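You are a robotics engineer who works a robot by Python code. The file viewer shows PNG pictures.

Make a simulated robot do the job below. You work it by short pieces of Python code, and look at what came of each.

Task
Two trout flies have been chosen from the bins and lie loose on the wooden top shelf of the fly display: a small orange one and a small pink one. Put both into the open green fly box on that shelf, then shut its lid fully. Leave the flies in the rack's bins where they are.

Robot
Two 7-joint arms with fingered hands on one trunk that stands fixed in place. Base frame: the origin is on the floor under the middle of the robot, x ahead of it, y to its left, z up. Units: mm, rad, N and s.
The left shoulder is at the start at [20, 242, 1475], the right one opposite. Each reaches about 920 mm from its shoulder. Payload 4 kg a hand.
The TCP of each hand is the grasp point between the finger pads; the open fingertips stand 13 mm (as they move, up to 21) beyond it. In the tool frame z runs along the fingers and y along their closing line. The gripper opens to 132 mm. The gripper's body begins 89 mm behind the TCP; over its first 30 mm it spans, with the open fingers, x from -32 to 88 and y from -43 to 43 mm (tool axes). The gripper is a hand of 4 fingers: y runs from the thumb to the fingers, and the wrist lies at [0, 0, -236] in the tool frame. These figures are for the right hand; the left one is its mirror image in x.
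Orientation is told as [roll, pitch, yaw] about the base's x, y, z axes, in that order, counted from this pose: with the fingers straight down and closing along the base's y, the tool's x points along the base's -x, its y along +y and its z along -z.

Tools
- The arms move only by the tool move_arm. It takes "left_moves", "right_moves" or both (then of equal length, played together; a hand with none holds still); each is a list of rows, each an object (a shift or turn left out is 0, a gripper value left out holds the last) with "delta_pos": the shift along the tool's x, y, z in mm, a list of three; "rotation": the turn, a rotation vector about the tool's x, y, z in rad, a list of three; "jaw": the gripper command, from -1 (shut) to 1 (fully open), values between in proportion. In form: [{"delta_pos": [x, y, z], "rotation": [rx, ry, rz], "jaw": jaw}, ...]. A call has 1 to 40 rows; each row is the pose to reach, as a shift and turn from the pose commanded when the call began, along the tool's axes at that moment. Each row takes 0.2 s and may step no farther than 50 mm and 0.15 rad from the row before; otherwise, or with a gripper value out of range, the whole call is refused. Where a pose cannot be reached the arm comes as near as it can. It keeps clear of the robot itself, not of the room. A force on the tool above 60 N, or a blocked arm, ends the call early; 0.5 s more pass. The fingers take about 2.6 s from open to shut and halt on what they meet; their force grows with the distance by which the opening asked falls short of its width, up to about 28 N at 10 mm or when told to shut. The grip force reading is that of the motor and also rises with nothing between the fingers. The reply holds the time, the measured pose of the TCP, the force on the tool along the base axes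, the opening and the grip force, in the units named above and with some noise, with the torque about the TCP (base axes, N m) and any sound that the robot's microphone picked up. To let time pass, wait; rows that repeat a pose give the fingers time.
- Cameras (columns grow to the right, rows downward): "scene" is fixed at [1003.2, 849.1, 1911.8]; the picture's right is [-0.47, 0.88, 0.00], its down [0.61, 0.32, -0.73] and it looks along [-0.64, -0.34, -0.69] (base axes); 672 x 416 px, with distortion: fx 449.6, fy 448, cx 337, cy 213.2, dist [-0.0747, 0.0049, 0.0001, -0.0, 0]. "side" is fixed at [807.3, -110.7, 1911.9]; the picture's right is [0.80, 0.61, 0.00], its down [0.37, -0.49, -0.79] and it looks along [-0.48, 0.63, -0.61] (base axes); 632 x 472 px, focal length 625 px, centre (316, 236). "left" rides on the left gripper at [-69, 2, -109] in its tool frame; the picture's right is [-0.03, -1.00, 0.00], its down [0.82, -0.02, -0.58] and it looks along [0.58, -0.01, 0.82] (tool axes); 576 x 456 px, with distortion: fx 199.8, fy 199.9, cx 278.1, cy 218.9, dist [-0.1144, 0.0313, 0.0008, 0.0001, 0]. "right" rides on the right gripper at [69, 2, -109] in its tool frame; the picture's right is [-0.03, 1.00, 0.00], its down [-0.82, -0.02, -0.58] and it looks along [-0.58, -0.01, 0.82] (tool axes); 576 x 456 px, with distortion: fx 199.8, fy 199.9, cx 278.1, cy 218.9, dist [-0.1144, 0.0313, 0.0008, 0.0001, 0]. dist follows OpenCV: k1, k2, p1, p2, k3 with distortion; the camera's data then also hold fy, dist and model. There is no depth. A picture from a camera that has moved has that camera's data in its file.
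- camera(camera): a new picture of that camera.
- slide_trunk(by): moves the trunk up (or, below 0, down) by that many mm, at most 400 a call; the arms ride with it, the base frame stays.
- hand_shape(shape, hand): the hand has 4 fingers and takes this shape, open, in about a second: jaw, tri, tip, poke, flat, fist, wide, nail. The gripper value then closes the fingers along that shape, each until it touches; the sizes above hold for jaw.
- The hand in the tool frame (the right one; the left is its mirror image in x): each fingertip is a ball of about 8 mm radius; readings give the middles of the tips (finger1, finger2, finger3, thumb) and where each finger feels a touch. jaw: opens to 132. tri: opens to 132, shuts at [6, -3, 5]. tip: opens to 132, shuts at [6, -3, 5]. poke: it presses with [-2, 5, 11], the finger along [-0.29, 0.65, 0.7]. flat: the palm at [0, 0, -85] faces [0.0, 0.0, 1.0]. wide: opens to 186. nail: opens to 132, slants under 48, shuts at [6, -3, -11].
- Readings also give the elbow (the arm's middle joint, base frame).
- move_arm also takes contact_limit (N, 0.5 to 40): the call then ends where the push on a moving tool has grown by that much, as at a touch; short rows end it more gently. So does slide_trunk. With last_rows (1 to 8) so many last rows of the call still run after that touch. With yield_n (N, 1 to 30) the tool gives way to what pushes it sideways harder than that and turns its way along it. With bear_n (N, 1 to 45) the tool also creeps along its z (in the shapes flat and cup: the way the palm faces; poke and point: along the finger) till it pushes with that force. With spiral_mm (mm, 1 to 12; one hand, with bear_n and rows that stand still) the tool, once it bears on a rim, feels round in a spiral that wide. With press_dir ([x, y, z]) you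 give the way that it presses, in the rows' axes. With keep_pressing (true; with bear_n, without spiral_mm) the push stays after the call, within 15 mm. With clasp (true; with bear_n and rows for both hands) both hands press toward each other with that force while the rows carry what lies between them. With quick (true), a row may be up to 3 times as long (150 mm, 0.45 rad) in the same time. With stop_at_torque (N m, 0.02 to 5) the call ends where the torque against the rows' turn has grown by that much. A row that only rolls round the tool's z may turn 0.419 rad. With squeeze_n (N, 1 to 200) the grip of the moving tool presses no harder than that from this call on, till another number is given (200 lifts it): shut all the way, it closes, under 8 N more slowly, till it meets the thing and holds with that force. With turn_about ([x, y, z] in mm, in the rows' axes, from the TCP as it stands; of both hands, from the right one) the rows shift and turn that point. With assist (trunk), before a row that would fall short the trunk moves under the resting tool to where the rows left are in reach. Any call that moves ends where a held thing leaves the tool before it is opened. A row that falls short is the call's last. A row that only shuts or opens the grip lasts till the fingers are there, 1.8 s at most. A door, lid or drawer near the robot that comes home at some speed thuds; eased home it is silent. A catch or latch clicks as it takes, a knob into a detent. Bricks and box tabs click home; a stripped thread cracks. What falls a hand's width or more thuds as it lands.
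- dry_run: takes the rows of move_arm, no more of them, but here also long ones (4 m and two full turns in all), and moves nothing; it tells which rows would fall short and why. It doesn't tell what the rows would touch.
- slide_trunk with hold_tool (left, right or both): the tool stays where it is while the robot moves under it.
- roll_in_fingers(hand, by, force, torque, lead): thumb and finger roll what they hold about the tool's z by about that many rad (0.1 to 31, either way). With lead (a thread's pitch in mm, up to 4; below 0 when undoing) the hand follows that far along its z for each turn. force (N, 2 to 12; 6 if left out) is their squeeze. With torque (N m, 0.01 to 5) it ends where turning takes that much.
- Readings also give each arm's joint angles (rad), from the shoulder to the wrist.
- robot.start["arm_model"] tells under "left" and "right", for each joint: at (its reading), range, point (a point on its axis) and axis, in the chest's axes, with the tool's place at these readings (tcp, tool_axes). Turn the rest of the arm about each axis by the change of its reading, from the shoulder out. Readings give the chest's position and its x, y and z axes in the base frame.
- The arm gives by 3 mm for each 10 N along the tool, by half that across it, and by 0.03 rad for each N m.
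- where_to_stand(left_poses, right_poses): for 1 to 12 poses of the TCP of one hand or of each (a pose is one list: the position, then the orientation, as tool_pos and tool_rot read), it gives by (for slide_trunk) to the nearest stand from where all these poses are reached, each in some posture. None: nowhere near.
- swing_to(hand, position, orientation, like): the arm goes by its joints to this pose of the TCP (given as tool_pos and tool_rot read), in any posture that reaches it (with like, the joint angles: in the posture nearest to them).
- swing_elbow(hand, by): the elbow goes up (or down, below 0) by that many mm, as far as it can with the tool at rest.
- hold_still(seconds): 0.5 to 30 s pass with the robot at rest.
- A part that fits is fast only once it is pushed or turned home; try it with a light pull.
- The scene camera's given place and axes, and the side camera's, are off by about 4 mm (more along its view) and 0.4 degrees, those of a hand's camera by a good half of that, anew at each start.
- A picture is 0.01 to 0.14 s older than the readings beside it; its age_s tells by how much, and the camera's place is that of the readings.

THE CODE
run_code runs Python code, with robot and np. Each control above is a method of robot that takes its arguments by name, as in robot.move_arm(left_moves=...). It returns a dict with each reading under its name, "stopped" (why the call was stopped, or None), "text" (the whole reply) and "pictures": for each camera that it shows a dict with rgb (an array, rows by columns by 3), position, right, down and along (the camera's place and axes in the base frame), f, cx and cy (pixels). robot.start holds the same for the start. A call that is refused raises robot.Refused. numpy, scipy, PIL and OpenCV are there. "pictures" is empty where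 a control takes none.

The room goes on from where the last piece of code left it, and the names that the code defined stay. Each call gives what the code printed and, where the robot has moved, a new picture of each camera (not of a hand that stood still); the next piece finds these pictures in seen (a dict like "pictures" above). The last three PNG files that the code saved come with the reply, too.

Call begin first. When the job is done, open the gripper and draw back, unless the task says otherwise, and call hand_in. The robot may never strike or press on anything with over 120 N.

Request:
begin()

```text
The code runs in /workdir/runs/start0.
t: 0.0
left_tool_pos: [299.2, 365.1, 1520.9]
left_tool_rot: [0.001, 0.0, 0.001]
left_contact_force: [-0.4, 0.4, -0.5]
left_ft_torque: [0.01, -0.02, -0.04]
left_grip_width: 132.0
left_grip_force: 0.0
left_shape: jaw
left_fingertips: [[-17.6, 73.8, 5.0], [18.6, 74.4, 5.1], [18.1, -74.1, 5.1], [-17.6, -74.1, 4.6]]
left_joint angles: [0.143, 2.204, 0.372, 2.016, -0.773, 1.7, -0.993]
left_elbow: [18.9, 520.1, 1695.7]
right_tool_pos: [393.4, 66.5, 1511.6]
right_tool_rot: [-0.001, 0.0, 0.0]
right_contact_force: [0.7, -0.2, 0.4]
right_ft_torque: [-0.01, -0.03, 0.0]
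right_grip_width: 132.1
right_grip_force: 0.0
right_shape: jaw
right_fingertips: [[17.4, 73.6, 5.5], [-18.7, 74.2, 4.9], [-18.0, -73.3, 4.4], [18.1, -73.3, 5.0]]
right_joint angles: [2.026, 0.068, -1.326, 1.417, 1.998, -1.885, -0.094]
right_elbow: [334.9, -236.9, 1637.4]
trunk travel left (down, up): [-700.0, 55.0]
chest position: [2.1, -0.3, 1473.9]
chest axes: [[1.0, 0.0, -0.0016], [0.0, 1.0, -0.0001], [0.0016, 0.0001, 1.0]]
at 0 s; pictures: scene, right, left, side
```

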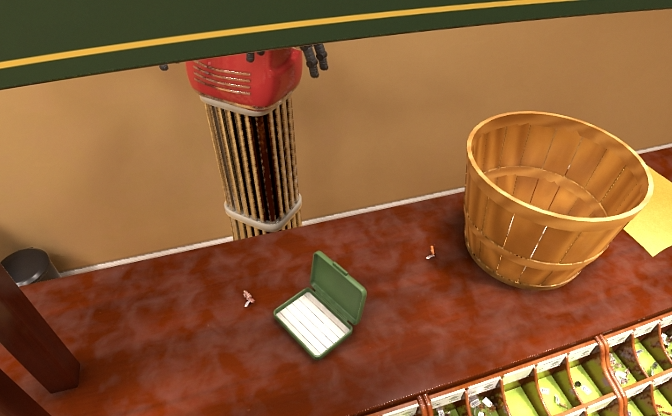

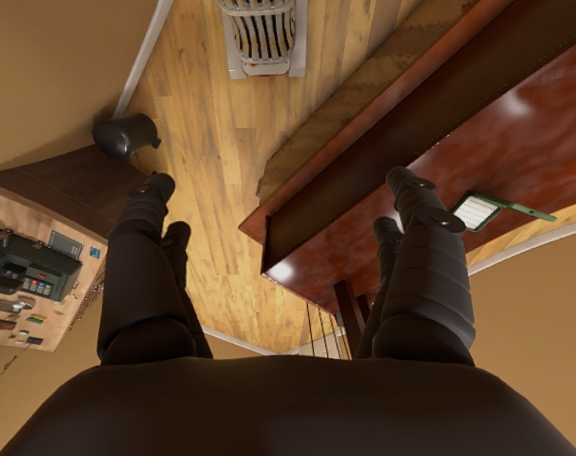

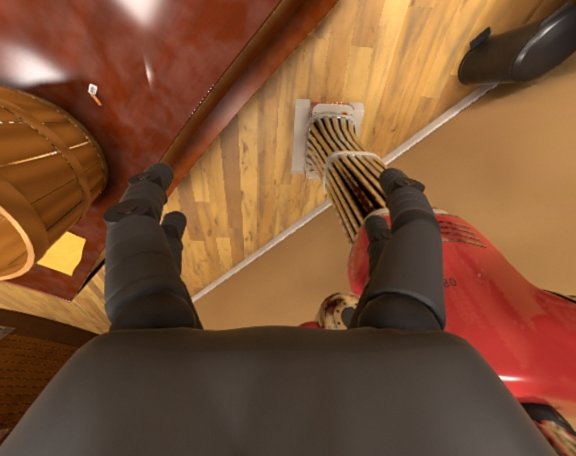

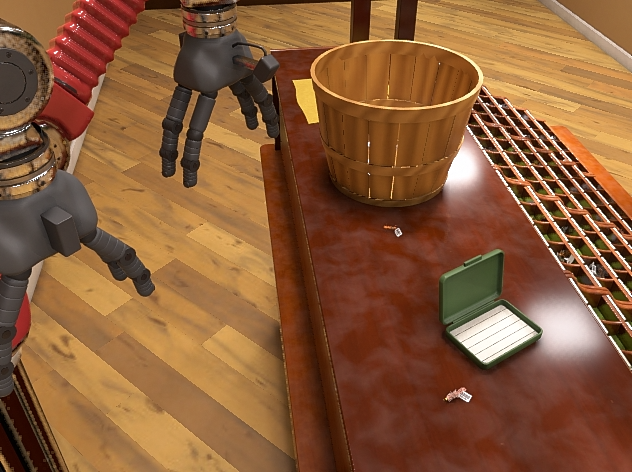

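```python
import cv2, json
from PIL import Image
S=robot.start
print(S.keys())
for k,p in S['pictures'].items():
    print(k,{a:(b if a!='rgb' else b.shape) for a,b in p.items()})
print(S['arm_model'])
def crop(p,x0,y0,x1,y1,s,name):
    im=p['rgb'] if isinstance(p,dict) else p
    c=cv2.resize(im[y0:y1,x0:x1],None,fx=s,fy=s,interpolation=cv2.INTER_CUBIC)
    Image.fromarray(c).save(name)
crop(S['pictures']['side'],360,200,580,430,4,'a.png')
crop(S['pictures']['scene'],220,220,460,380,4,'b.png')
```

```text
dict_keys(['stopped', 'text', 't', 'left_tool_pos', 'left_tool_rot', 'left_contact_force', 'left_ft_torque', 'left_grip_width', 'left_grip_force', 'left_shape', 'left_fingertips', 'left_joint angles', 'left_elbow', 'right_tool_pos', 'right_tool_rot', 'right_contact_force', 'right_ft_torque', 'right_grip_width', 'right_grip_force', 'right_shape', 'right_fingertips', 'right_joint angles', 'right_elbow', 'trunk travel left (down, up)', 'chest position', 'chest axes', 'pictures', 'arm_model'])
scene {'position': array([1003.2,  849.1, 1911.8]), 'right': array([-0.467 ,  0.8843,  0.    ]), 'down': array([ 0.6074,  0.3208, -0.7268]), 'along': array([-0.6427, -0.3394, -0.6869]), 'f': 449.6, 'cx': 337.0, 'cy': 213.2, 'fy': 448.0, 'dist': array([-0.0747,  0.0049,  0.0001, -0.    ,  0.    ]), 'model': 'radial', 'age_s': 0.104, 'rgb': (416, 672, 3)}
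right {'position': array([ 325.1,   66.8, 1620.6]), 'right': array([2.580e-02, 9.997e-01, 6.000e-04]), 'down': array([ 0.8165, -0.0215,  0.577 ]), 'along': array([ 0.5769, -0.0144, -0.8168]), 'f': 199.8, 'cx': 278.1, 'cy': 218.9, 'fy': 199.9, 'dist': array([-1.144e-01,  3.130e-02,  8.000e-04,  1.000e-04,  0.000e+00]), 'model': 'radial', 'age_s': 0.028, 'rgb': (456, 576, 3)}
left {'position': array([ 368.5,  367. , 1628.6]), 'right': array([ 2.670e-02, -9.997e-01,  6.000e-04]), 'down': array([-0.8151, -0.0214,  0.579 ]), 'along': array([-0.5787, -0.0159, -0.8153]), 'f': 199.8, 'cx': 278.1, 'cy': 218.9, 'fy': 199.9, 'dist': array([-1.144e-01,  3.130e-02,  8.000e-04,  1.000e-04,  0.000e+00]), 'model': 'radial', 'age_s': 0.024, 'rgb': (456, 576, 3)}
side {'position': array([ 807.3, -110.7, 1911.9]), 'right': array([0.7952, 0.6063, 0.    ]), 'down': array([ 0.3727, -0.4888, -0.7888]), 'along': array([-0.4782,  0.6273, -0.6147]), 'f': 624.6, 'cx': 316.0, 'cy': 236.0, 'age_s': 0.067, 'rgb': (472, 632, 3)}
{'left': {'at': [0.14347, 2.20365, 0.3721, 2.01533, -0.77231, 1.70065, -0.99379], 'range': [[-1.15192, 2.96706], [-0.40143, 2.56563], [-2.56563, 2.56563], [0.03491, 2.51327], [-2.86234, 2.86234], [-2.00713, 2.00713], [-3.00197, 3.00197]], 'point': [[19.1, 170.3, 1.5], [19.1, 242.3, 1.5], [10.1, 327.9, 63.6], [16.3, 520.8, 221.6], [112.3, 483.9, 257.2], [296.7, 363.8, 286.2], [296.8, 363.8, 231.2]], 'axis': [[0.0, -1.0, -0.0001], [0.9897, 0.0, 0.1435], [0.0849, -0.8064, -0.5853], [0.4676, 0.551, -0.6912], [-0.8308, 0.5409, -0.1309], [0.5455, 0.8381, 0.0008], [-0.0017, 0.0001, 1.0]], 'slides': [False, False, False, False, False, False, False], 'tcp': [297.1, 363.8, 49.9], 'tool_axes': [[-1.0, 0.0, -0.0017], [0.0, 1.0, -0.0001], [0.0017, -0.0001, -1.0]]}, 'right': {'at': [2.02598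, 0.0672, -1.32628, 1.41773, 1.99875, -1.88583, -0.09407], 'range': [[-1.15192, 2.96706], [-0.40143, 2.56563], [-2.56563, 2.56563], [0.03491, 2.51327], [-2.86234, 2.86234], [-2.00713, 2.00713], [-3.00197, 3.00197]], 'point': [[19.1, -170.5, 1.5], [19.1, -242.5, 1.5], [114.2, -249.6, 48.1], [334.4, -236.4, 164.4], [371.3, -144.1, 209.0], [391.1, 65.9, 277.8], [391.2, 66.0, 222.8]], 'axis': [[0.0, -1.0, -0.0001], [0.4402, 0.0, -0.8979], [0.8959, -0.0672, 0.4392], [-0.4417, -0.2415, 0.864], [0.0892, 0.9465, 0.3102], [0.9955, -0.0945, 0.0021], [0.0021, 0.0002, -1.0]], 'slides': [False, False, False, False, False, False, False], 'tcp': [391.6, 66.0, 41.5], 'tool_axes': [[-1.0, 0.0006, -0.0021], [0.0006, 1.0, 0.0002], [0.0021, 0.0002, -1.0]]}}
at 0 s; pictures: a.png, b.png
```

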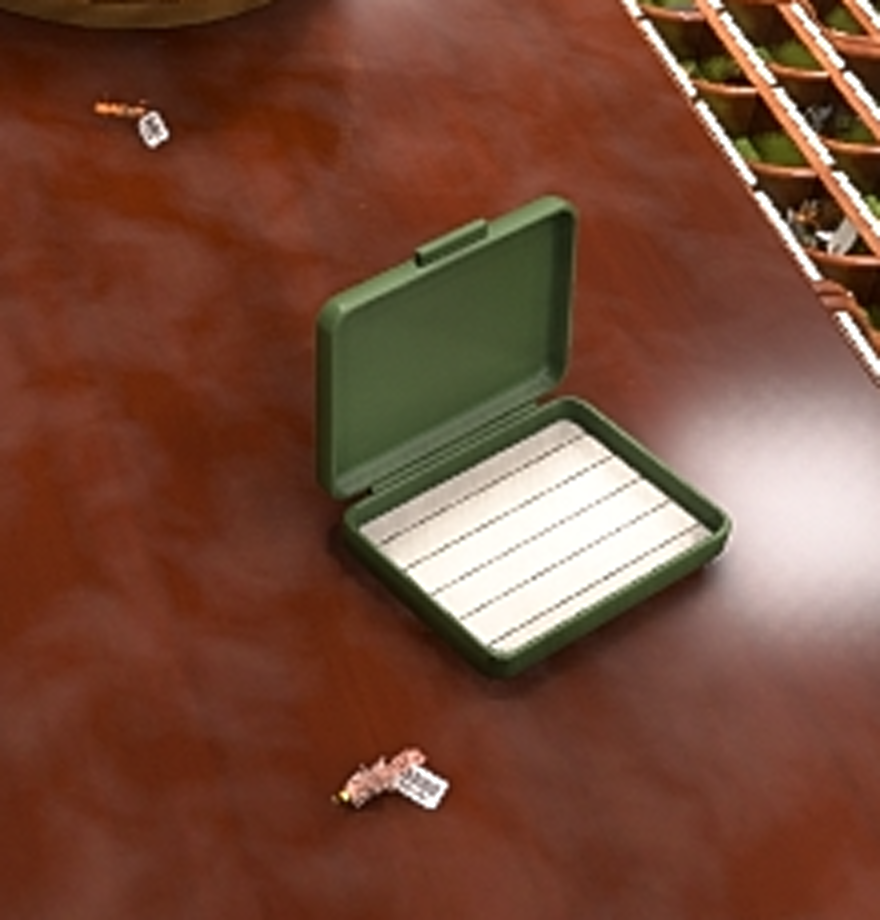

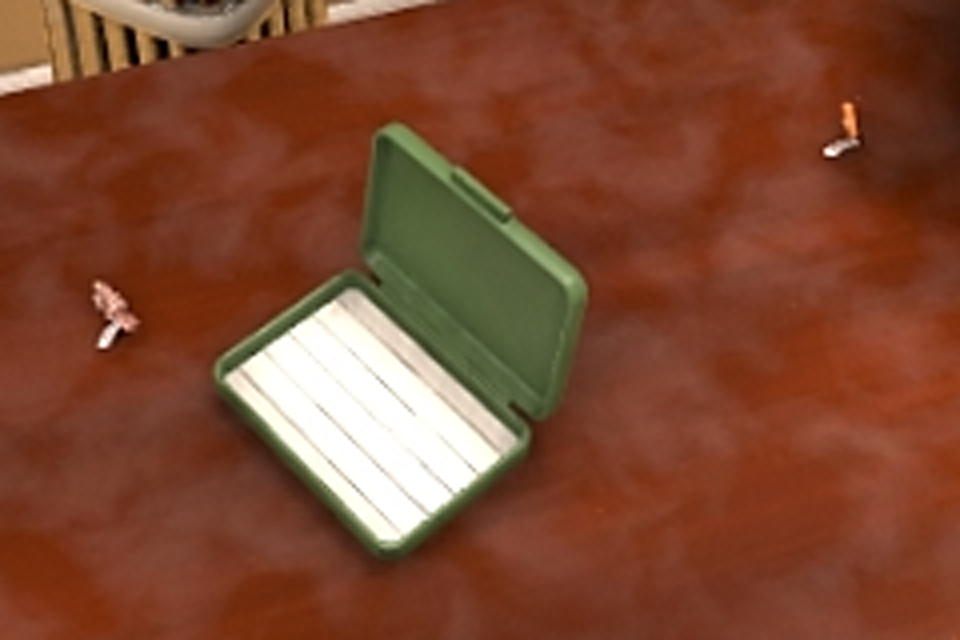

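```python
from scipy.spatial.transform import Rotation as Rot
np.set_printoptions(precision=3,suppress=True,linewidth=160)
def KD(p):
    K=np.array([[p['f'],0,p['cx']],[0,p.get('fy',p['f']),p['cy']],[0,0,1.]])
    return K,np.array(p.get('dist',np.zeros(5)),float)
def ray(p,u,v):
    K,D=KD(p)
    q=cv2.undistortPointsIter(np.array([[[u,v]]],float),K,D,None,None,(cv2.TERM_CRITERIA_COUNT|cv2.TERM_CRITERIA_EPS,100,1e-9))[0,0]
    d=q[0]*np.array(p['right'])+q[1]*np.array(p['down'])+np.array(p['along'])
    return np.array(p['position'],float),d/np.linalg.norm(d)
def proj(p,X):
    K,D=KD(p)
    X=np.atleast_2d(X).astype(float)-p['position']
    c=np.stack([X@p['right'],X@p['down'],X@p['along']],1)
    return cv2.projectPoints(c,np.zeros(3),np.zeros(3),K,D)[0][:,0]
def tri(obs):
    A=np.zeros((3,3));b=np.zeros(3);rs=[]
    for p,u,v in obs:
        o,d=ray(p,u,v);M=np.eye(3)-np.outer(d,d);A+=M;b+=M@o;rs.append((o,M))
    X=np.linalg.solve(A,b)
    return X,[round(float(np.linalg.norm(M@(X-o))),1) for o,M in rs]
def onz(p,u,v,z):
    o,d=ray(p,u,v);return o+d*(z-o[2])/d[2]
P0=S['pictures']
sa=lambda x,y:(P0['side'],360+(x+.5)/4-.5,200+(y+.5)/4-.5)
sc=lambda x,y:(P0['scene'],220+(x+.5)/4-.5,220+(y+.5)/4-.5)
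pts={'orange':[sa(120,108),sc(850,120)],'otag':[sa(153,129),sc(840,148)],'pink':[sa(380,778),sc(113,305)],'ptag':[sa(424,787),sc(108,337)],
'boxFL':[sa(500,668),sc(217,372)],'boxFR':[sa(727,523),sc(388,553)],'boxBL':[sa(347,518),sc(352,273)],'boxBR':[sa(572,400),sc(527,437)],
'lidL':[sa(328,312),sc(390,128)],'lidR':[sa(565,203),sc(581,283)],'latch':[sa(451,240),sc(482,192)],
'foamFL':[sa(500,655),sc(224,377)],'foamBL':[sa(358,527),sc(352,290)],'foamBR':[sa(567,420),sc(517,440)]}
for k,o in pts.items(): print(k,*tri(o))
print(tri([sa(120,108),sc(850,120),(P0['left'],96,100)]))
crop(P0['left'],0,40,200,300,4,'a.png')
crop(P0['right'],400,140,576,280,5,'b.png')
```

```text
orange [ 342.282  728.834 1196.636] [1.9, 1.9]
otag [ 360.081  729.95  1192.058] [2.3, 2.3]
pink [ 623.602  451.404 1195.277] [1.2, 1.2]
ptag [ 637.911  458.963 1192.624] [0.4, 0.4]
boxFL [ 635.519  519.72  1199.622] [2.3, 2.3]
boxFR [ 676.835  637.171 1201.008] [0.3, 0.3]
boxBL [ 557.836  548.251 1204.21 ] [1.4, 1.4]
boxBR [ 599.299  664.502 1202.408] [1.1, 1.1]
lidL [ 532.339  558.089 1290.279] [1.5, 1.5]
lidR [ 573.616  673.749 1290.16 ] [3.5, 3.5]
latch [ 552.483  616.037 1297.507] [2.1, 2.1]
foamFL [ 634.572  524.288 1199.859] [0.6, 0.6]
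foamBL [ 562.393  551.159 1198.751] [0.6, 0.6]
foamBR [ 600.072  659.504 1196.169] [1.9, 1.9]
(array([ 344.045,  728.776, 1198.361]), [2.5, 2.1, 1.6])
at 0 s; pictures: a.png, b.png
```

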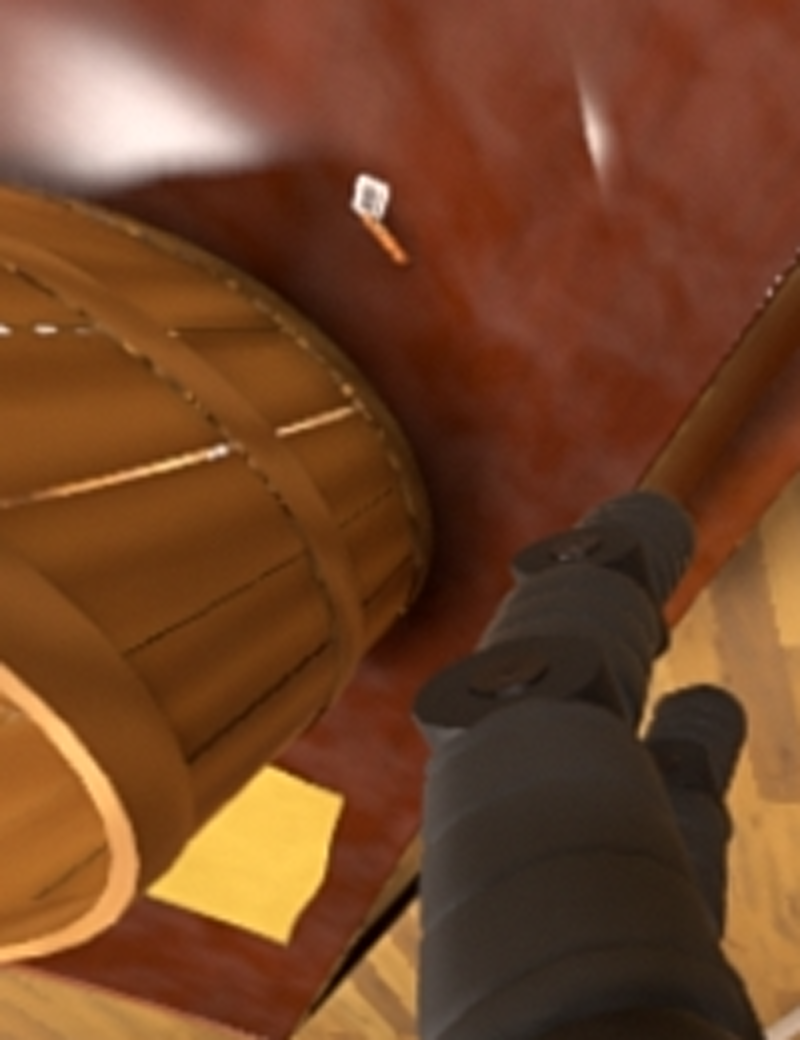

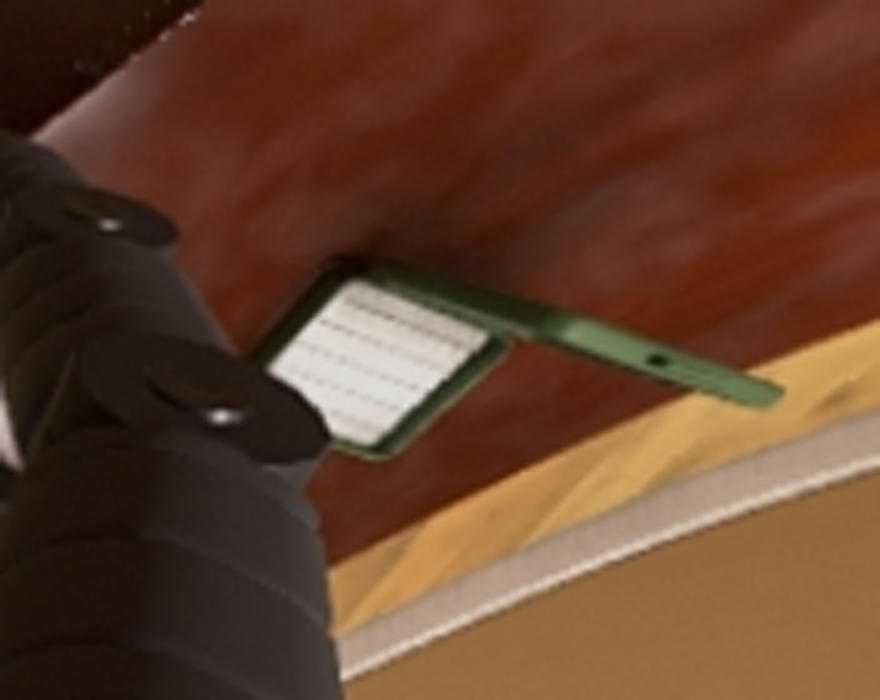

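```python
Z=1190
sce,sid=P0['scene'],P0['side']
for uv in [(20,287),(240,240),(465,192),(670,148)]: print('rear',onz(sce,*uv,Z))
for uv in [(380,408),(520,366),(670,314)]: print('front',onz(sce,*uv,Z))
for uv in [(50,393),(78,385),(80,365)]: print('post',onz(sce,*uv,Z))
for uv in [(352,45),(368,45),(395,42),(414,42)]: print('far post',onz(sid,*uv,Z))
# basket rim fit
from scipy.optimize import least_squares
rs=[(467,150),(480,122),(520,112),(580,120),(630,148),(652,185),(635,213),(595,221),(540,213),(490,186)]
rd=[(311,70),(330,50),(390,40),(450,49),(482,75),(465,98),(410,111),(350,104),(320,86)]
def res(x):
    return [np.linalg.norm(onz(sce,*uv,x[2])[:2]-x[:2])-x[3] for uv in rs]+[np.linalg.norm(onz(sid,*uv,x[2])[:2]-x[:2])-x[3] for uv in rd]
r=least_squares(res,[300,900,1400,150]);print(r.x,r.fun)
for uv in [(470,255),(500,280),(545,290),(580,275)]: print('bbase',onz(sce,*uv,Z))
for uv in [(335,190),(360,203),(390,207),(420,203),(443,188)]: print('bbase',onz(sid,*uv,Z))
for uv in [(0,88),(336,42),(671,8)]:
    o,d=ray(sce,*uv);print(uv,[o+d*t for t in (200,300,400,500)])
crop(sce,0,0,672,416,2,'a.png');crop(sid,0,0,632,472,2,'b.png');crop(P0['right'],0,0,576,456,2,'c.png')
```

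```text
rear [ 829.727   18.156 1190.   ]
rear [ 504.144  343.578 1190.   ]
rear [ 111.94   736.969 1190.   ]
rear [-371.664 1221.652 1190.   ]
front [ 702.414  768.923 1190.   ]
front [ 523.192  956.774 1190.   ]
front [ 278.168 1205.326 1190.   ]
post [ 948.198  270.382 1190.   ]
post [ 913.46   301.478 1190.   ]
post [ 885.765  274.139 1190.   ]
far post [-248.692 1458.236 1190.   ]
far post [-209.32  1488.256 1190.   ]
far post [-156.111 1560.403 1190.   ]
far post [-108.877 1596.417 1190.   ]
[ 226.87   897.769 1421.09   166.972] [-3.78   3.899  4.794 10.935  6.508  2.599  0.21  -4.079 -3.287 -4.658 -7.469 -8.848 -8.399  0.43   1.981  2.488  7.713  5.827 -6.864]
bbase [ 310.48   805.367 1190.   ]
bbase [ 348.599  879.321 1190.   ]
bbase [ 332.021  967.463 1190.   ]
bbase [ 257.751 1027.856 1190.   ]
bbase [ 182.865  773.496 1190.   ]
bbase [ 250.625  765.918 1190.   ]
bbase [ 306.167  790.715 1190.   ]
bbase [ 346.86   839.292 1190.   ]
bbase [ 357.607  916.154 1190.   ]
(0, 88) [array([ 933.946,  675.972, 1839.477]), array([ 899.319,  589.408, 1803.316]), array([ 864.692,  502.844, 1767.155]), array([ 830.064,  416.28 , 1730.993])]
(336, 42) [array([ 839.716,  762.289, 1836.059]), array([ 757.974,  718.883, 1798.188]), array([ 676.231,  675.478, 1760.318]), array([ 594.489,  632.072, 1722.447])]
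(671, 8) [array([ 811.523,  878.936, 1863.12 ]), array([ 715.685,  893.855, 1838.78 ]), array([ 619.846,  908.773, 1814.439]), array([ 524.008,  923.691, 1790.099])]
at 0 s; pictures: a.png, b.png, c.png
```

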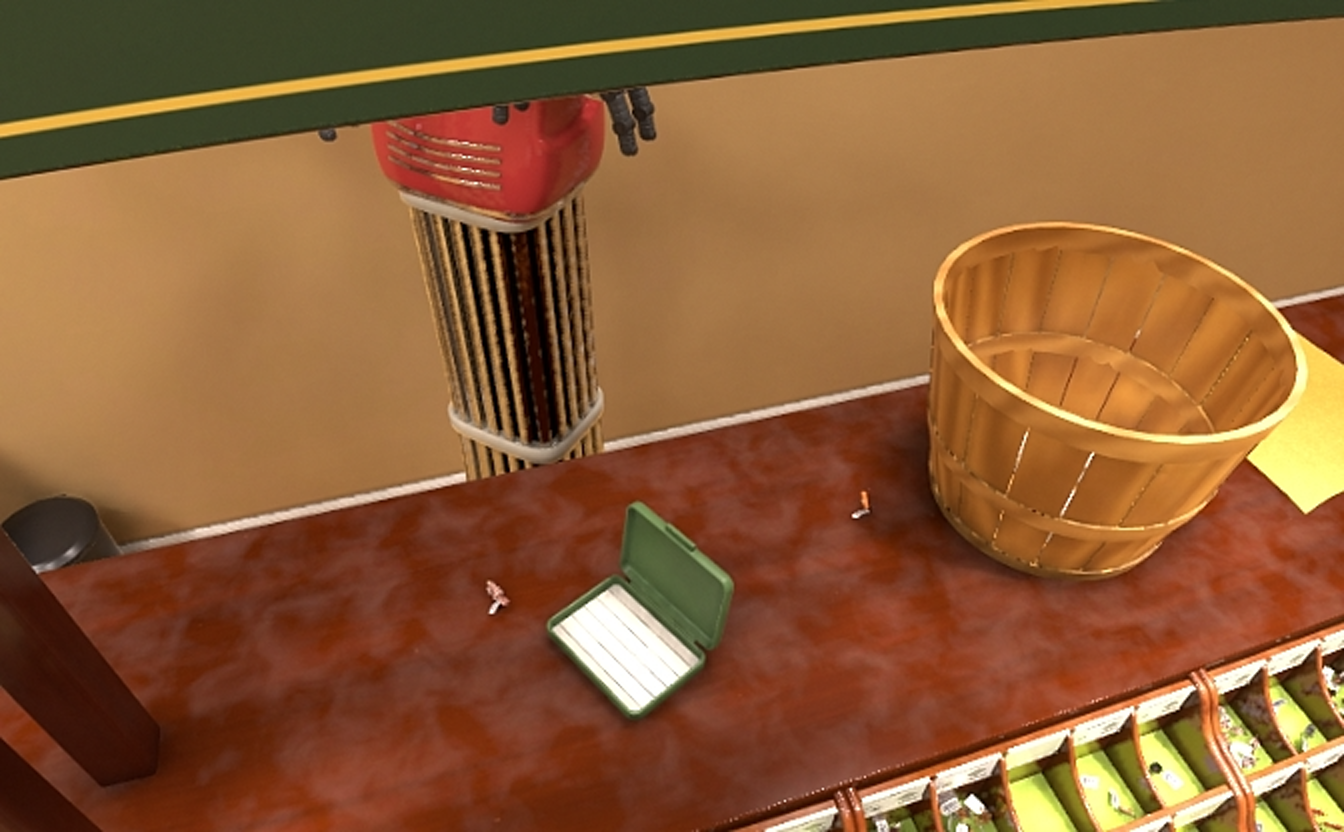

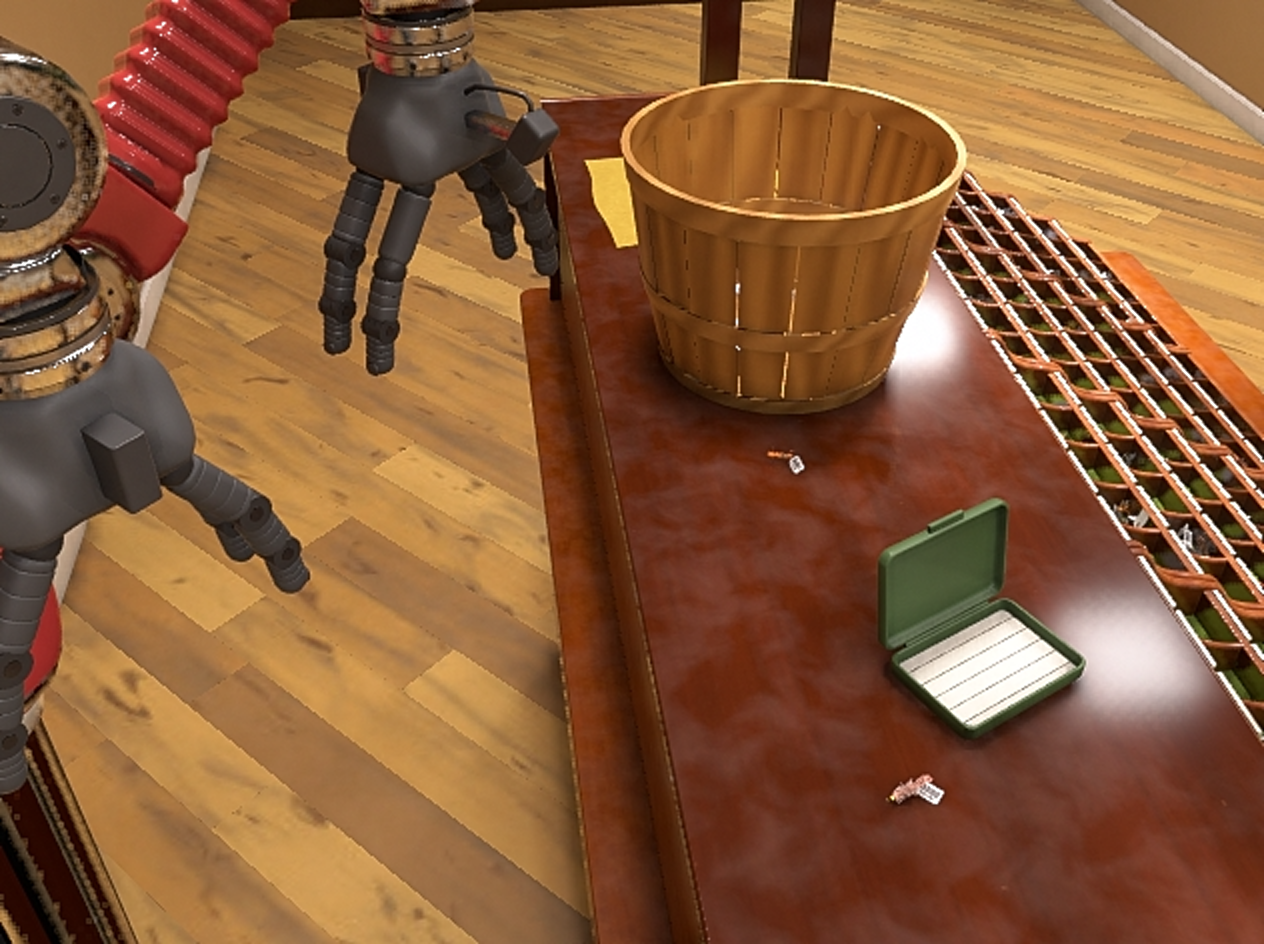

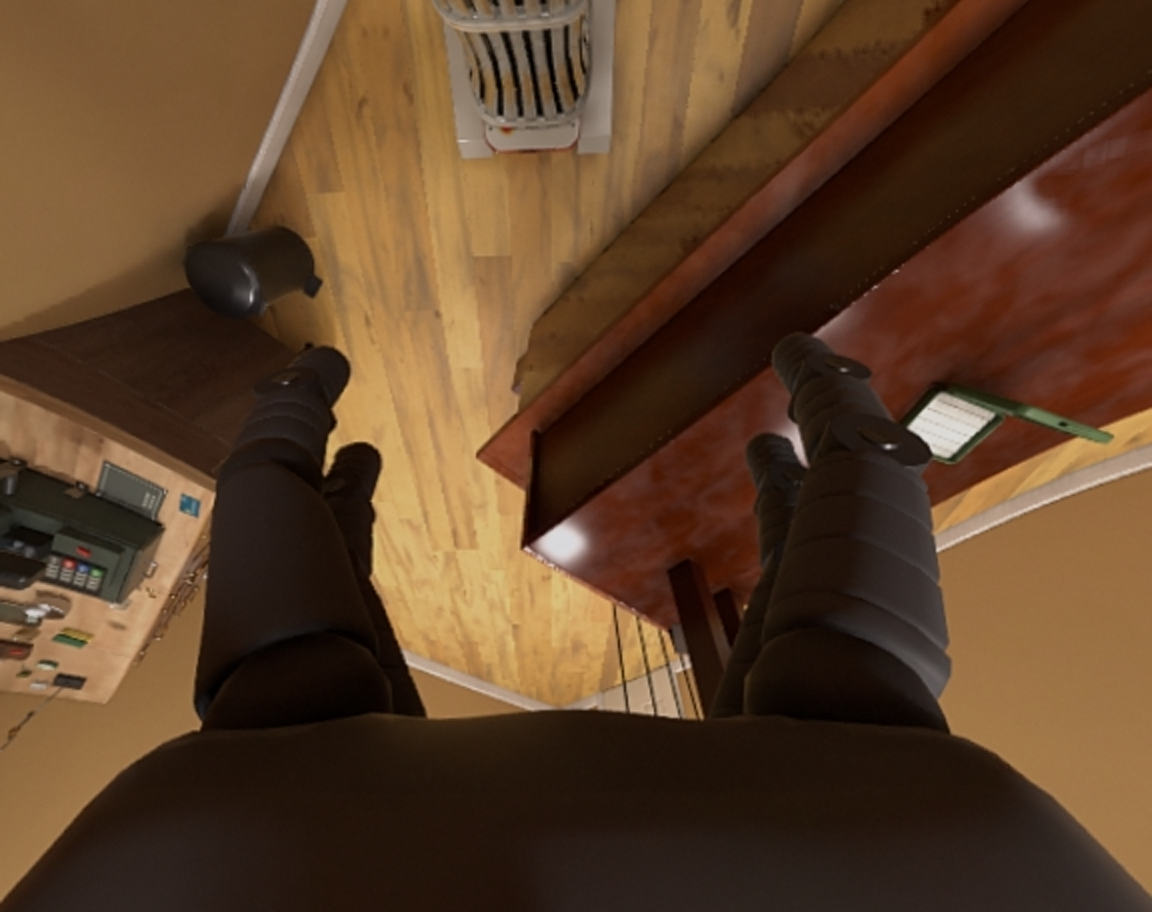

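```python
R0=np.diag([-1.,1,-1])
def RM(rpy): return Rot.from_euler('xyz',rpy).as_matrix()@R0
def RPY(R): return Rot.from_matrix(R@R0.T).as_euler('xyz')
def ori(yaw_deg,lean_deg=0,lean_az_deg=0):
    # yaw about z, then lean so that the wrist goes toward azimuth lean_az
    a=np.radians(lean_az_deg);d=np.array([np.cos(a),np.sin(a),0])
    ax=np.cross([0,0,1],d)
    return Rot.from_rotvec(ax*np.radians(lean_deg)).as_matrix()@RM([0,0,np.radians(yaw_deg)])
last=S
def pose(h='left'): return np.array(last[h+'_tool_pos'],float),RM(last[h+'_tool_rot'])
def show(r,h='left'):
    print('t',r['t'],'stop',r['stopped'],'pos',r[h+'_tool_pos'],'rot',r[h+'_tool_rot'],'F',r[h+'_contact_force'],'w',r[h+'_grip_width'],'gf',r[h+'_grip_force'])
def upd(r,v=True):
    global last
    last=r
    if v: show(r)
    return r
def mkrows(wps,h='left',step=25,astep=0.1,jaw=None):
    p0,Rs=pose(h);rows=[];pp,Rp=p0,Rs
    for p,R in wps:
        p=np.array(p,float); R=Rp if R is None else R
        rv=Rot.from_matrix(Rp.T@R).as_rotvec()
        n=max(1,int(np.ceil(max(np.linalg.norm(p-pp)/step,np.linalg.norm(rv)/astep))))
        for i in range(1,n+1):
            pi=pp+(p-pp)*i/n;Ri=Rp@Rot.from_rotvec(rv*i/n).as_matrix()
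            row={'delta_pos':(Rs.T@(pi-p0)).tolist(),'rotation':Rot.from_matrix(Rs.T@Ri).as_rotvec().tolist()}
            if jaw is not None: row['jaw']=jaw
            rows.append(row)
        pp,Rp=p,R
    return rows
def go(wps,step=25,astep=0.1,jaw=None,v=True,**kw):
    rows=mkrows(wps,'left',step,astep,jaw)
    assert len(rows)<=40,len(rows)
    return upd(robot.move_arm(left_moves=rows,**kw),v)
def dry(wps,step=45,astep=0.14):
    r=robot.dry_run(left_moves=mkrows(wps,'left',step,astep));print(r['text']);return r
for n,uv in [('pink head',(343,796)),('pink tail',(420,755)),('or head',(97,106)),('or tail',(146,110))]:
    print(n,onz(*sa(*uv),1194))
for n,uv in [('pink head',(98,284)),('pink tail',(133,328)),('or head',(848,102)),('or tail',(853,138))]:
    print(n,onz(*sc(*uv),1194))
for p,R in [([624,451,1195],ori(0)),([617,592,1215],ori(0)),([617,592,1215],ori(-20)),([617,592,1215],ori(70)),([343,729,1195],ori(0,15,-55))]:
    r=robot.where_to_stand(left_poses=[list(p)+RPY(R).tolist()]);print(p,r['text'])
```

```text
pink head [ 617.819  436.969 1194.   ]
pink tail [ 631.138  469.507 1194.   ]
or head [ 333.239  724.84  1194.   ]
or tail [ 353.493  736.306 1194.   ]
pink head [ 614.666  436.592 1194.   ]
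pink tail [ 628.138  467.279 1194.   ]
or head [ 325.202  723.146 1194.   ]
or tail [ 348.818  734.18  1194.   ]
[624, 451, 1195] by: 0.0
[617, 592, 1215] by: None
[617, 592, 1215] by: None
[617, 592, 1215] by: None
[343, 729, 1195] by: 0.0
at 0 s; pictures: scene, side
```

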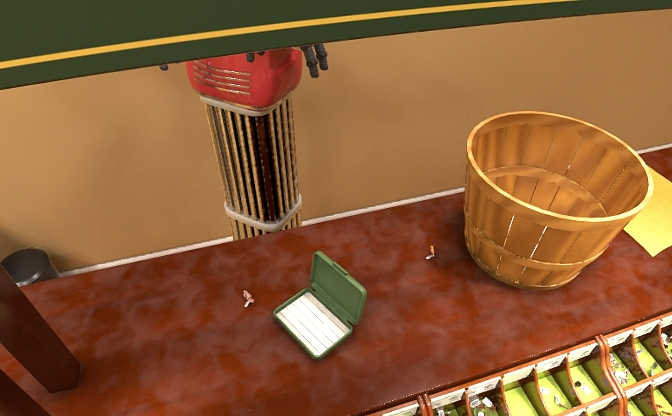

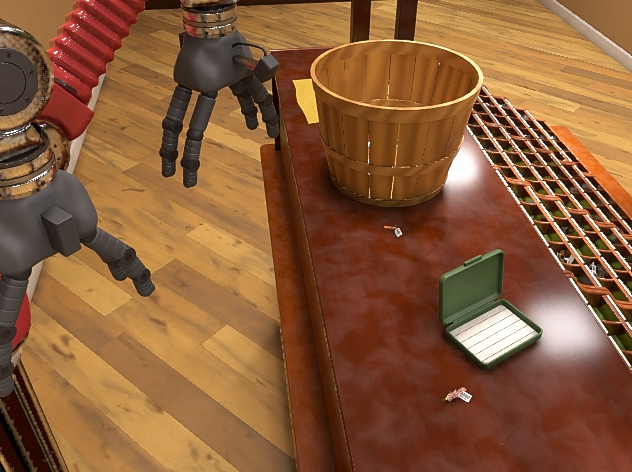

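```python
r=upd(robot.hand_shape(shape='nail',hand='left'));print(r['left_fingertips'])
for j in (-0.3,-0.55,-0.7,-0.85,-1):
    r=upd(robot.move_arm(left_moves=[{'jaw':j}]*2));print(j,r['left_fingertips'],list(r['pictures'].keys()))
print(r['text'])
```

```text
t 0.9 stop None pos [299.9, 363.6, 1519.0] rot [0.001, 0.002, 0.001] F [0.1, -0.4, -0.2] w 132.0 gf 0.0
[[-17.6, 73.8, 5.0], [18.6, 74.4, 5.1], [18.1, -74.1, 5.1], [-17.6, -74.1, 4.6]]
t 4.2 stop None pos [297.2, 365.3, 1523.2] rot [0.001, 0.002, 0.001] F [-0.6, 0.9, -0.2] w 47.4 gf 0.0
-0.3 [[-17.9, 31.6, -11.2], [18.7, 30.9, -10.7], [18.7, -31.1, -11.6], [-18.0, -31.1, -10.6]] []
t 5.7 stop None pos [297.3, 364.8, 1523.2] rot [0.001, 0.002, 0.001] F [-0.1, -0.4, 0.0] w 28.3 gf 0.1
-0.55 [[-17.8, 22.1, -11.2], [17.6, 22.3, -11.9], [17.9, -21.8, -11.4], [-17.5, -22.8, -10.9]] []
t 6.8 stop None pos [297.3, 364.8, 1523.2] rot [0.001, 0.002, 0.001] F [0.5, -0.5, 0.4] w 16.0 gf 0.1
-0.7 [[-17.8, 14.3, -11.3], [18.0, 15.5, -11.2], [18.2, -15.0, -10.4], [-18.3, -16.7, -10.8]] []
t 7.8 stop None pos [297.3, 364.8, 1523.2] rot [0.001, 0.002, 0.001] F [0.7, -0.2, 0.4] w 7.9 gf 0.1
-0.85 [[-17.7, 10.3, -11.3], [17.7, 10.7, -12.4], [18.2, -12.0, -12.0], [-17.6, -12.0, -10.8]] []
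t 8.8 stop None pos [297.3, 364.8, 1523.2] rot [0.001, 0.002, 0.001] F [-0.4, 0.0, 0.5] w 0.0 gf 27.9
-1 [[-17.6, 4.6, -12.3], [18.0, 5.0, -12.2], [17.6, -4.5, -12.7], [-18.4, -4.2, -11.3]] []
t: 8.8
left_tool_pos: [297.3, 364.8, 1523.2]
left_tool_rot: [0.001, 0.002, 0.001]
left_contact_force: [-0.4, 0.0, 0.5]
left_mean force: [0.21, -0.05, 0.07]
left_ft_torque: [-0.03, -0.03, 0.02]
left_grip_width: 0.0
left_grip_force: 27.9
left_shape: nail
left_fingertips: [[-17.6, 4.6, -12.3], [18.0, 5.0, -12.2], [17.6, -4.5, -12.7], [-18.4, -4.2, -11.3]]
left_joint angles: [0.145, 2.204, 0.374, 2.014, -0.77, 1.703, -0.995]
left_elbow: [15.2, 521.3, 1694.1]
right_tool_pos: [392.9, 66.7, 1511.5]
right_tool_rot: [-0.001, 0.0, 0.0]
right_contact_force: [0.4, 0.7, 1.1]
right_mean force: [-0.19, -0.13, 0.08]
right_ft_torque: [0.0, 0.0, -0.02]
right_grip_width: 132.1
right_grip_force: 0.0
right_shape: jaw
right_fingertips: [[17.4, 73.6, 5.5], [-18.7, 74.2, 4.9], [-18.0, -73.3, 4.4], [18.1, -73.3, 5.0]]
right_joint angles: [2.025, 0.068, -1.326, 1.421, 1.998, -1.885, -0.094]
right_elbow: [335.4, -236.5, 1638.1]
left joints allow a turn about the tool's z of: [2.269, -4.189]
trunk travel left (down, up): [-700.0, 55.0]
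chest position: [2.1, -0.3, 1473.9]
chest axes: [[1.0, 0.0, -0.0016], [0.0, 1.0, -0.0001], [0.0016, 0.0001, 1.0]]
at 9 s; pictures: scene, left, side
```

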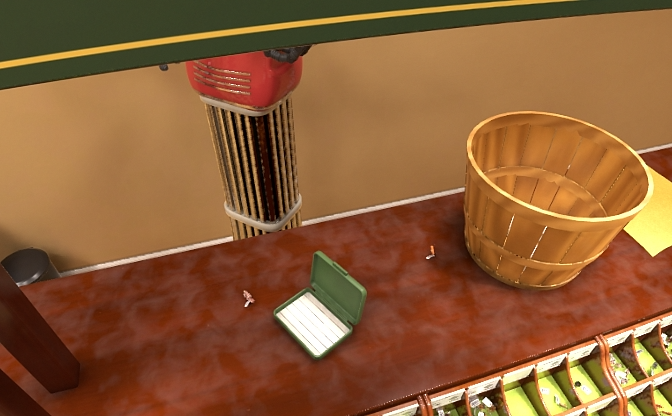

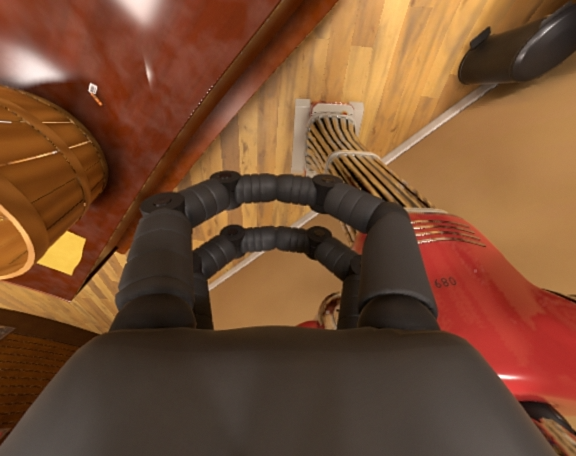

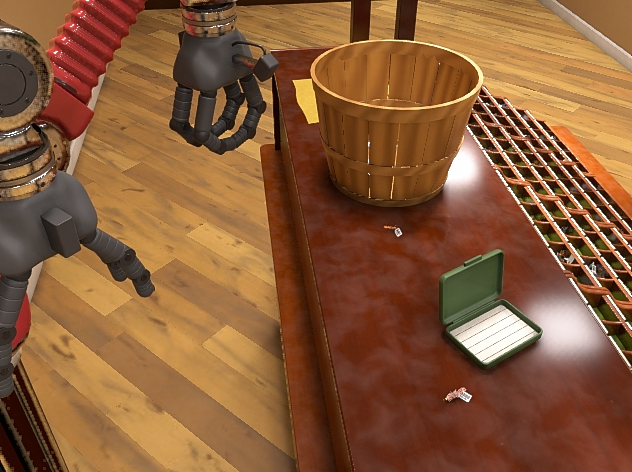

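```python
crop(seen['left'],100,150,460,340,3,'a.png');crop(seen['side'],150,0,300,170,6,'b.png')
dry([([560,420,1400],ori(-56)),([615,435,1290],ori(-112))])
dry([([560,420,1400],ori(34)),([615,435,1290],ori(68))])
```

```text
left hand would fall short: row 13, 14 (row 13: joint 1, 7 at its end (1 is at the shoulder); short by 18.0 mm and 0.14 rad; another posture of the arm reaches the last pose; with assist the robot looks for a place from which the rows are in reach)
left fingertips at the last pose, as now bent (base frame): [[614.0, 415.0, 1301.0], [628.0, 448.0, 1301.0], [619.0, 452.0, 1301.0], [606.0, 418.0, 1301.0]]
every row is in reach
left fingertips at the last pose, as now bent (base frame): [[619.0, 452.0, 1301.0], [605.0, 419.0, 1301.0], [614.0, 415.0, 1301.0], [627.0, 449.0, 1301.0]]
at 9 s; pictures: scene, side, a.png, b.png
```

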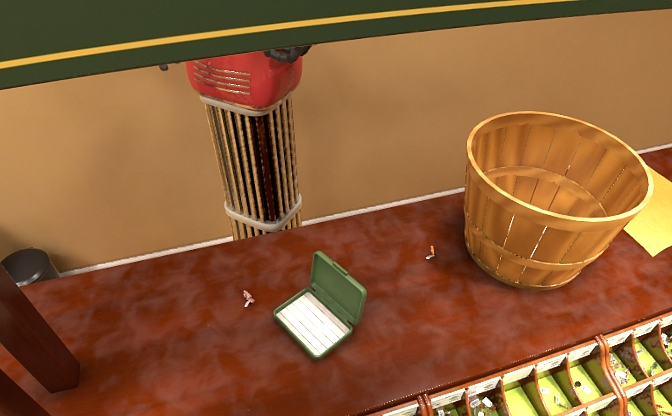

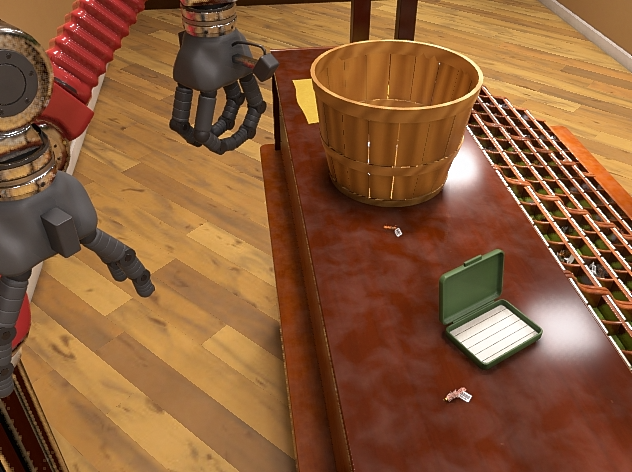

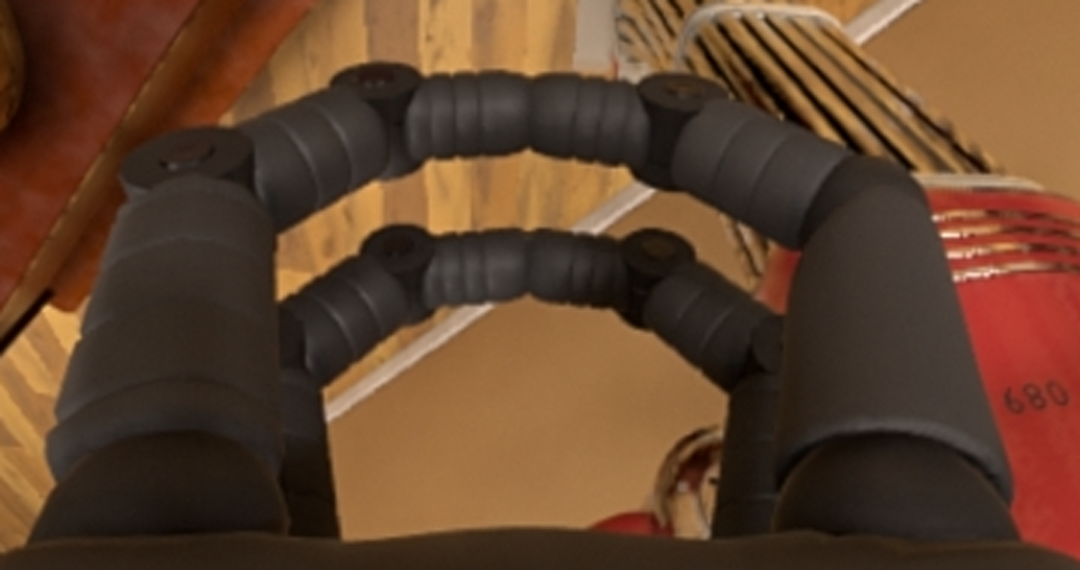

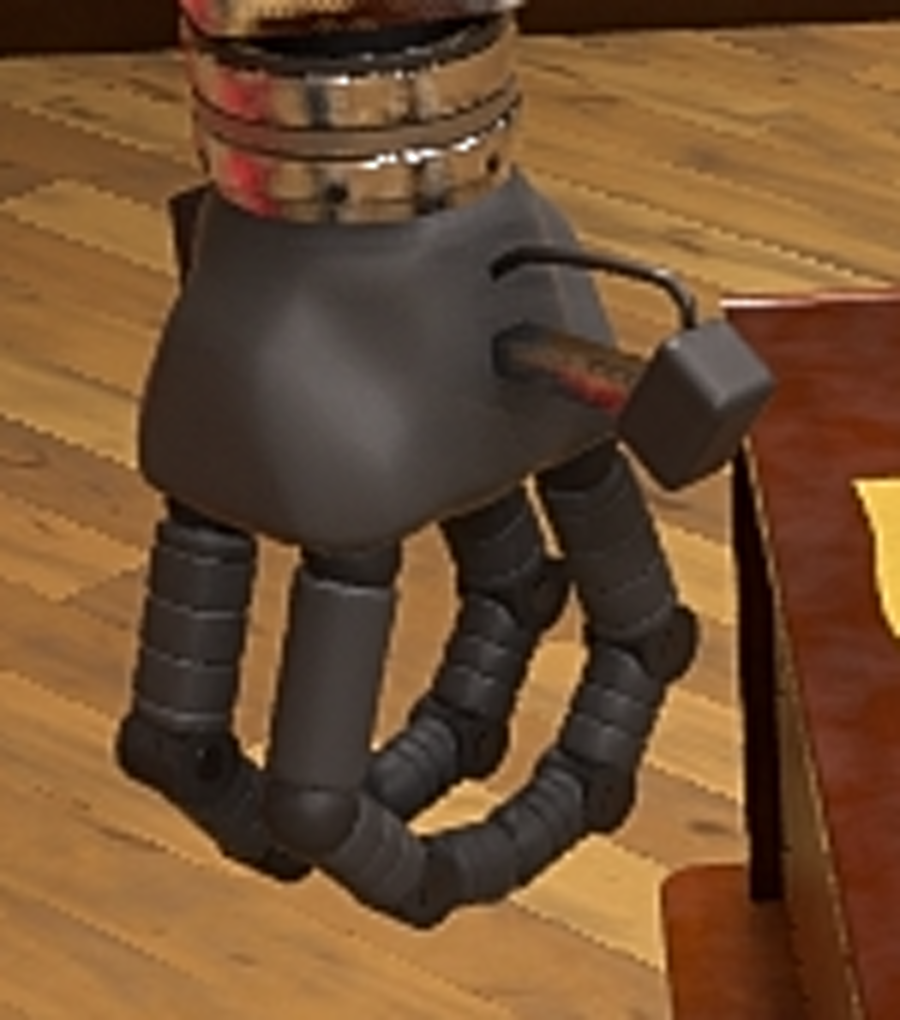

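```python
upd(robot.move_arm(left_moves=[{'jaw':-0.55}]))
r=go([([480,400,1420],ori(34)),([600,420,1300],ori(68))],step=20,astep=0.07)
print(r['left_joint angles'],r['left_elbow'])
```

```text
t 10.1 stop None pos [297.3, 364.8, 1523.2] rot [0.001, 0.002, 0.001] F [-0.2, 0.0, 0.6] w 28.4 gf 0.1
t 14.6 stop None pos [602.3, 417.3, 1300.6] rot [-0.003, 0.002, 1.184] F [-0.7, -0.9, 0.1] w 28.4 gf 0.0
[-0.995, 2.512, 0.567, 1.11, -0.85, 1.278, -0.255] [281.2, 437.8, 1610.0]
at 15 s; pictures: scene, left, side
```

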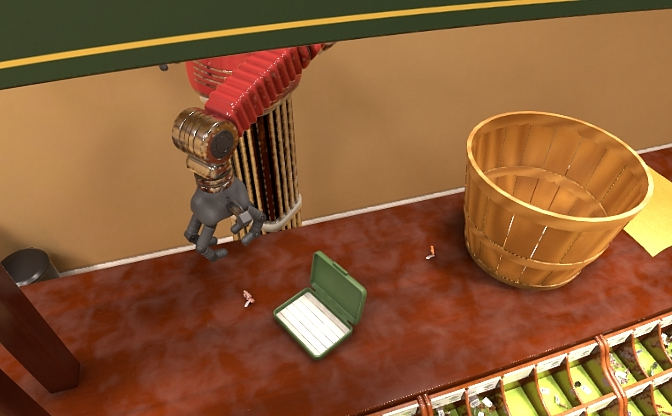

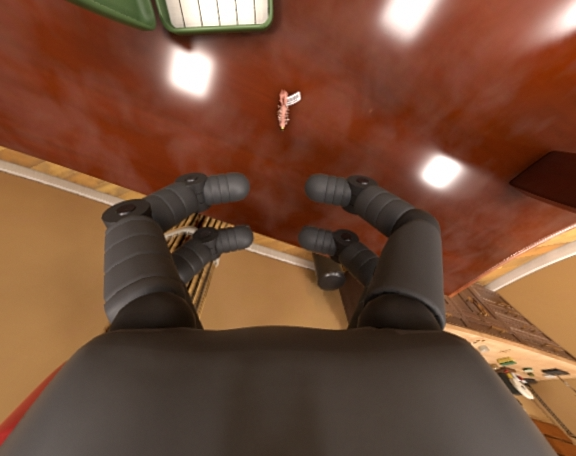

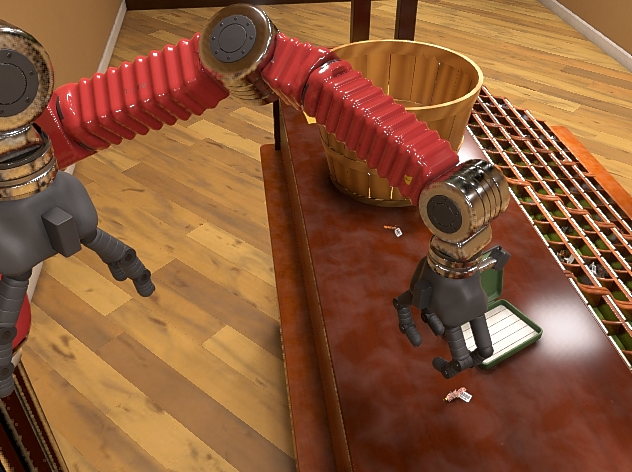

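```python
L1=seen['left']
crop(L1,230,70,340,150,9,'a.png')
AM=S['arm_model']['left']
q0=np.array(AM['at']);RG=np.array(AM['range']);PT=np.array(AM['point']);AX=np.array(AM['axis']);AX/=np.linalg.norm(AX,axis=1)[:,None]
def fk(q,st=None):
    st=st or last
    C=np.array(st['chest position']);CA=np.array(st['chest axes']).T
    R=np.eye(3);t=np.zeros(3);pts=[];axs=[]
    for i in range(7):
        pts.append(C+CA@(R@PT[i]+t));axs.append(CA@R@AX[i])
        Ri=Rot.from_rotvec(AX[i]*(q[i]-q0[i])).as_matrix()
        t=t+R@(PT[i]-Ri@PT[i]);R=R@Ri
    return C+CA@(R@np.array(AM['tcp'])+t),CA@R@np.array(AM['tool_axes']).T,np.array(pts),np.array(axs)
p,R,pts_,_=fk(last['left_joint angles']);print(p,RPY(R),pts_[3],pts_[5])
def ik(p,R,qi,w=0.5):
    def f(q):
        pp,RR,_,_=fk(q);return np.r_[pp-p,300*Rot.from_matrix(RR@R.T).as_rotvec(),w*(q-qi)]
    s=least_squares(f,np.clip(qi,RG[:,0]+.03,RG[:,1]-.03),bounds=(RG[:,0]+.02,RG[:,1]-.02))
    return s.x,np.linalg.norm(s.fun[:6]),fk(s.x)[2][3]
qc=np.array(last['left_joint angles'])
qn=np.array([1.6,0.7,-1.9,1.0,-1.0,1.3,0.])
for nm,p,R in [('pink',[617,434,1188],ori(68)),('box68',[617,575,1205],ori(70,12,250)),('box-20',[612,592,1205],ori(-20,12,230)),('box20',[612,585,1205],ori(25,12,210)),('orange',[325,720,1188],ori(27,8,-60))]:
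    for qi in (qc,qn): print(nm,*ik(np.array(p,float),R,qi))
dry([([617,434,1188],ori(68))])
dry([([617,575,1260],ori(70,12,250)),([617,575,1205],None)])
```

```text
[ 601.788  418.66  1303.249] [-0.004 -0.     1.183] [ 281.949  438.343 1612.958] [ 600.829  419.031 1539.548]
pink [-1.132  2.546  0.415  1.118 -0.745  1.009 -0.319] 16.95235991822531 [ 303.067  431.708 1575.581]
pink [ 1.705  0.741 -2.039  0.982 -1.271  1.317 -0.205] 0.00023212746245668717 [ 298.691  461.774 1497.407]
box68 [-1.132  2.546  0.171  0.939 -0.671  0.94  -0.488] 11.418418102204015 [ 300.321  437.691 1571.875]
box68 [ 1.732  0.808 -2.119  0.823 -1.389  1.26  -0.355] 0.0005288495069812217 [ 282.334  480.912 1500.2  ]
box-20 [-1.132  2.546  0.067  0.912 -0.484  0.878 -2.194] 3.7543733721720582 [ 298.869  440.319 1570.771]
box-20 [ 1.717  0.894 -2.042  0.875 -1.426  1.217 -1.948] 0.0033297107947239377 [ 262.345  501.747 1495.396]
box20 [-1.132  2.458  0.216  0.929 -0.606  0.884 -1.379] 0.01727361376622912 [ 284.529  461.814 1564.776]
box20 [ 1.721  0.938 -2.022  0.929 -1.399  1.177 -1.162] 0.0016541994308975536 [ 250.673  512.245 1495.293]
orange [-0.348  2.023 -0.414  1.431 -1.076  0.967 -1.382] 0.003777221502118777 [  95.218  567.098 1599.013]
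orange [ 1.636  1.627 -1.78   1.431 -1.687  1.473 -1.28 ] 0.0017734881474268398 [  30.645  598.272 1468.387]
left hand would fall short: row 3 (row 3: joint 1, 2 at its end (1 is at the shoulder); short by 18.0 mm and 0.0 rad; another posture of the arm reaches the last pose; with assist the robot looks for a place from which the rows are in reach)
left fingertips at the last pose, as now bent (base frame): [[602.0, 461.0, 1198.0], [589.0, 427.0, 1198.0], [630.0, 411.0, 1198.0], [644.0, 444.0, 1197.0]]
left hand would fall short: row 6 (row 6: joint 1, 2 at its end (1 is at the shoulder); short by 18.0 mm and 0.0 rad; another posture of the arm reaches the last pose; with assist the robot looks for a place from which the rows are in reach)
left fingertips at the last pose, as now bent (base frame): [[600.0, 599.0, 1219.0], [589.0, 565.0, 1211.0], [630.0, 550.0, 1211.0], [643.0, 583.0, 1218.0]]
at 15 s; pictures: scene, side, a.png
```

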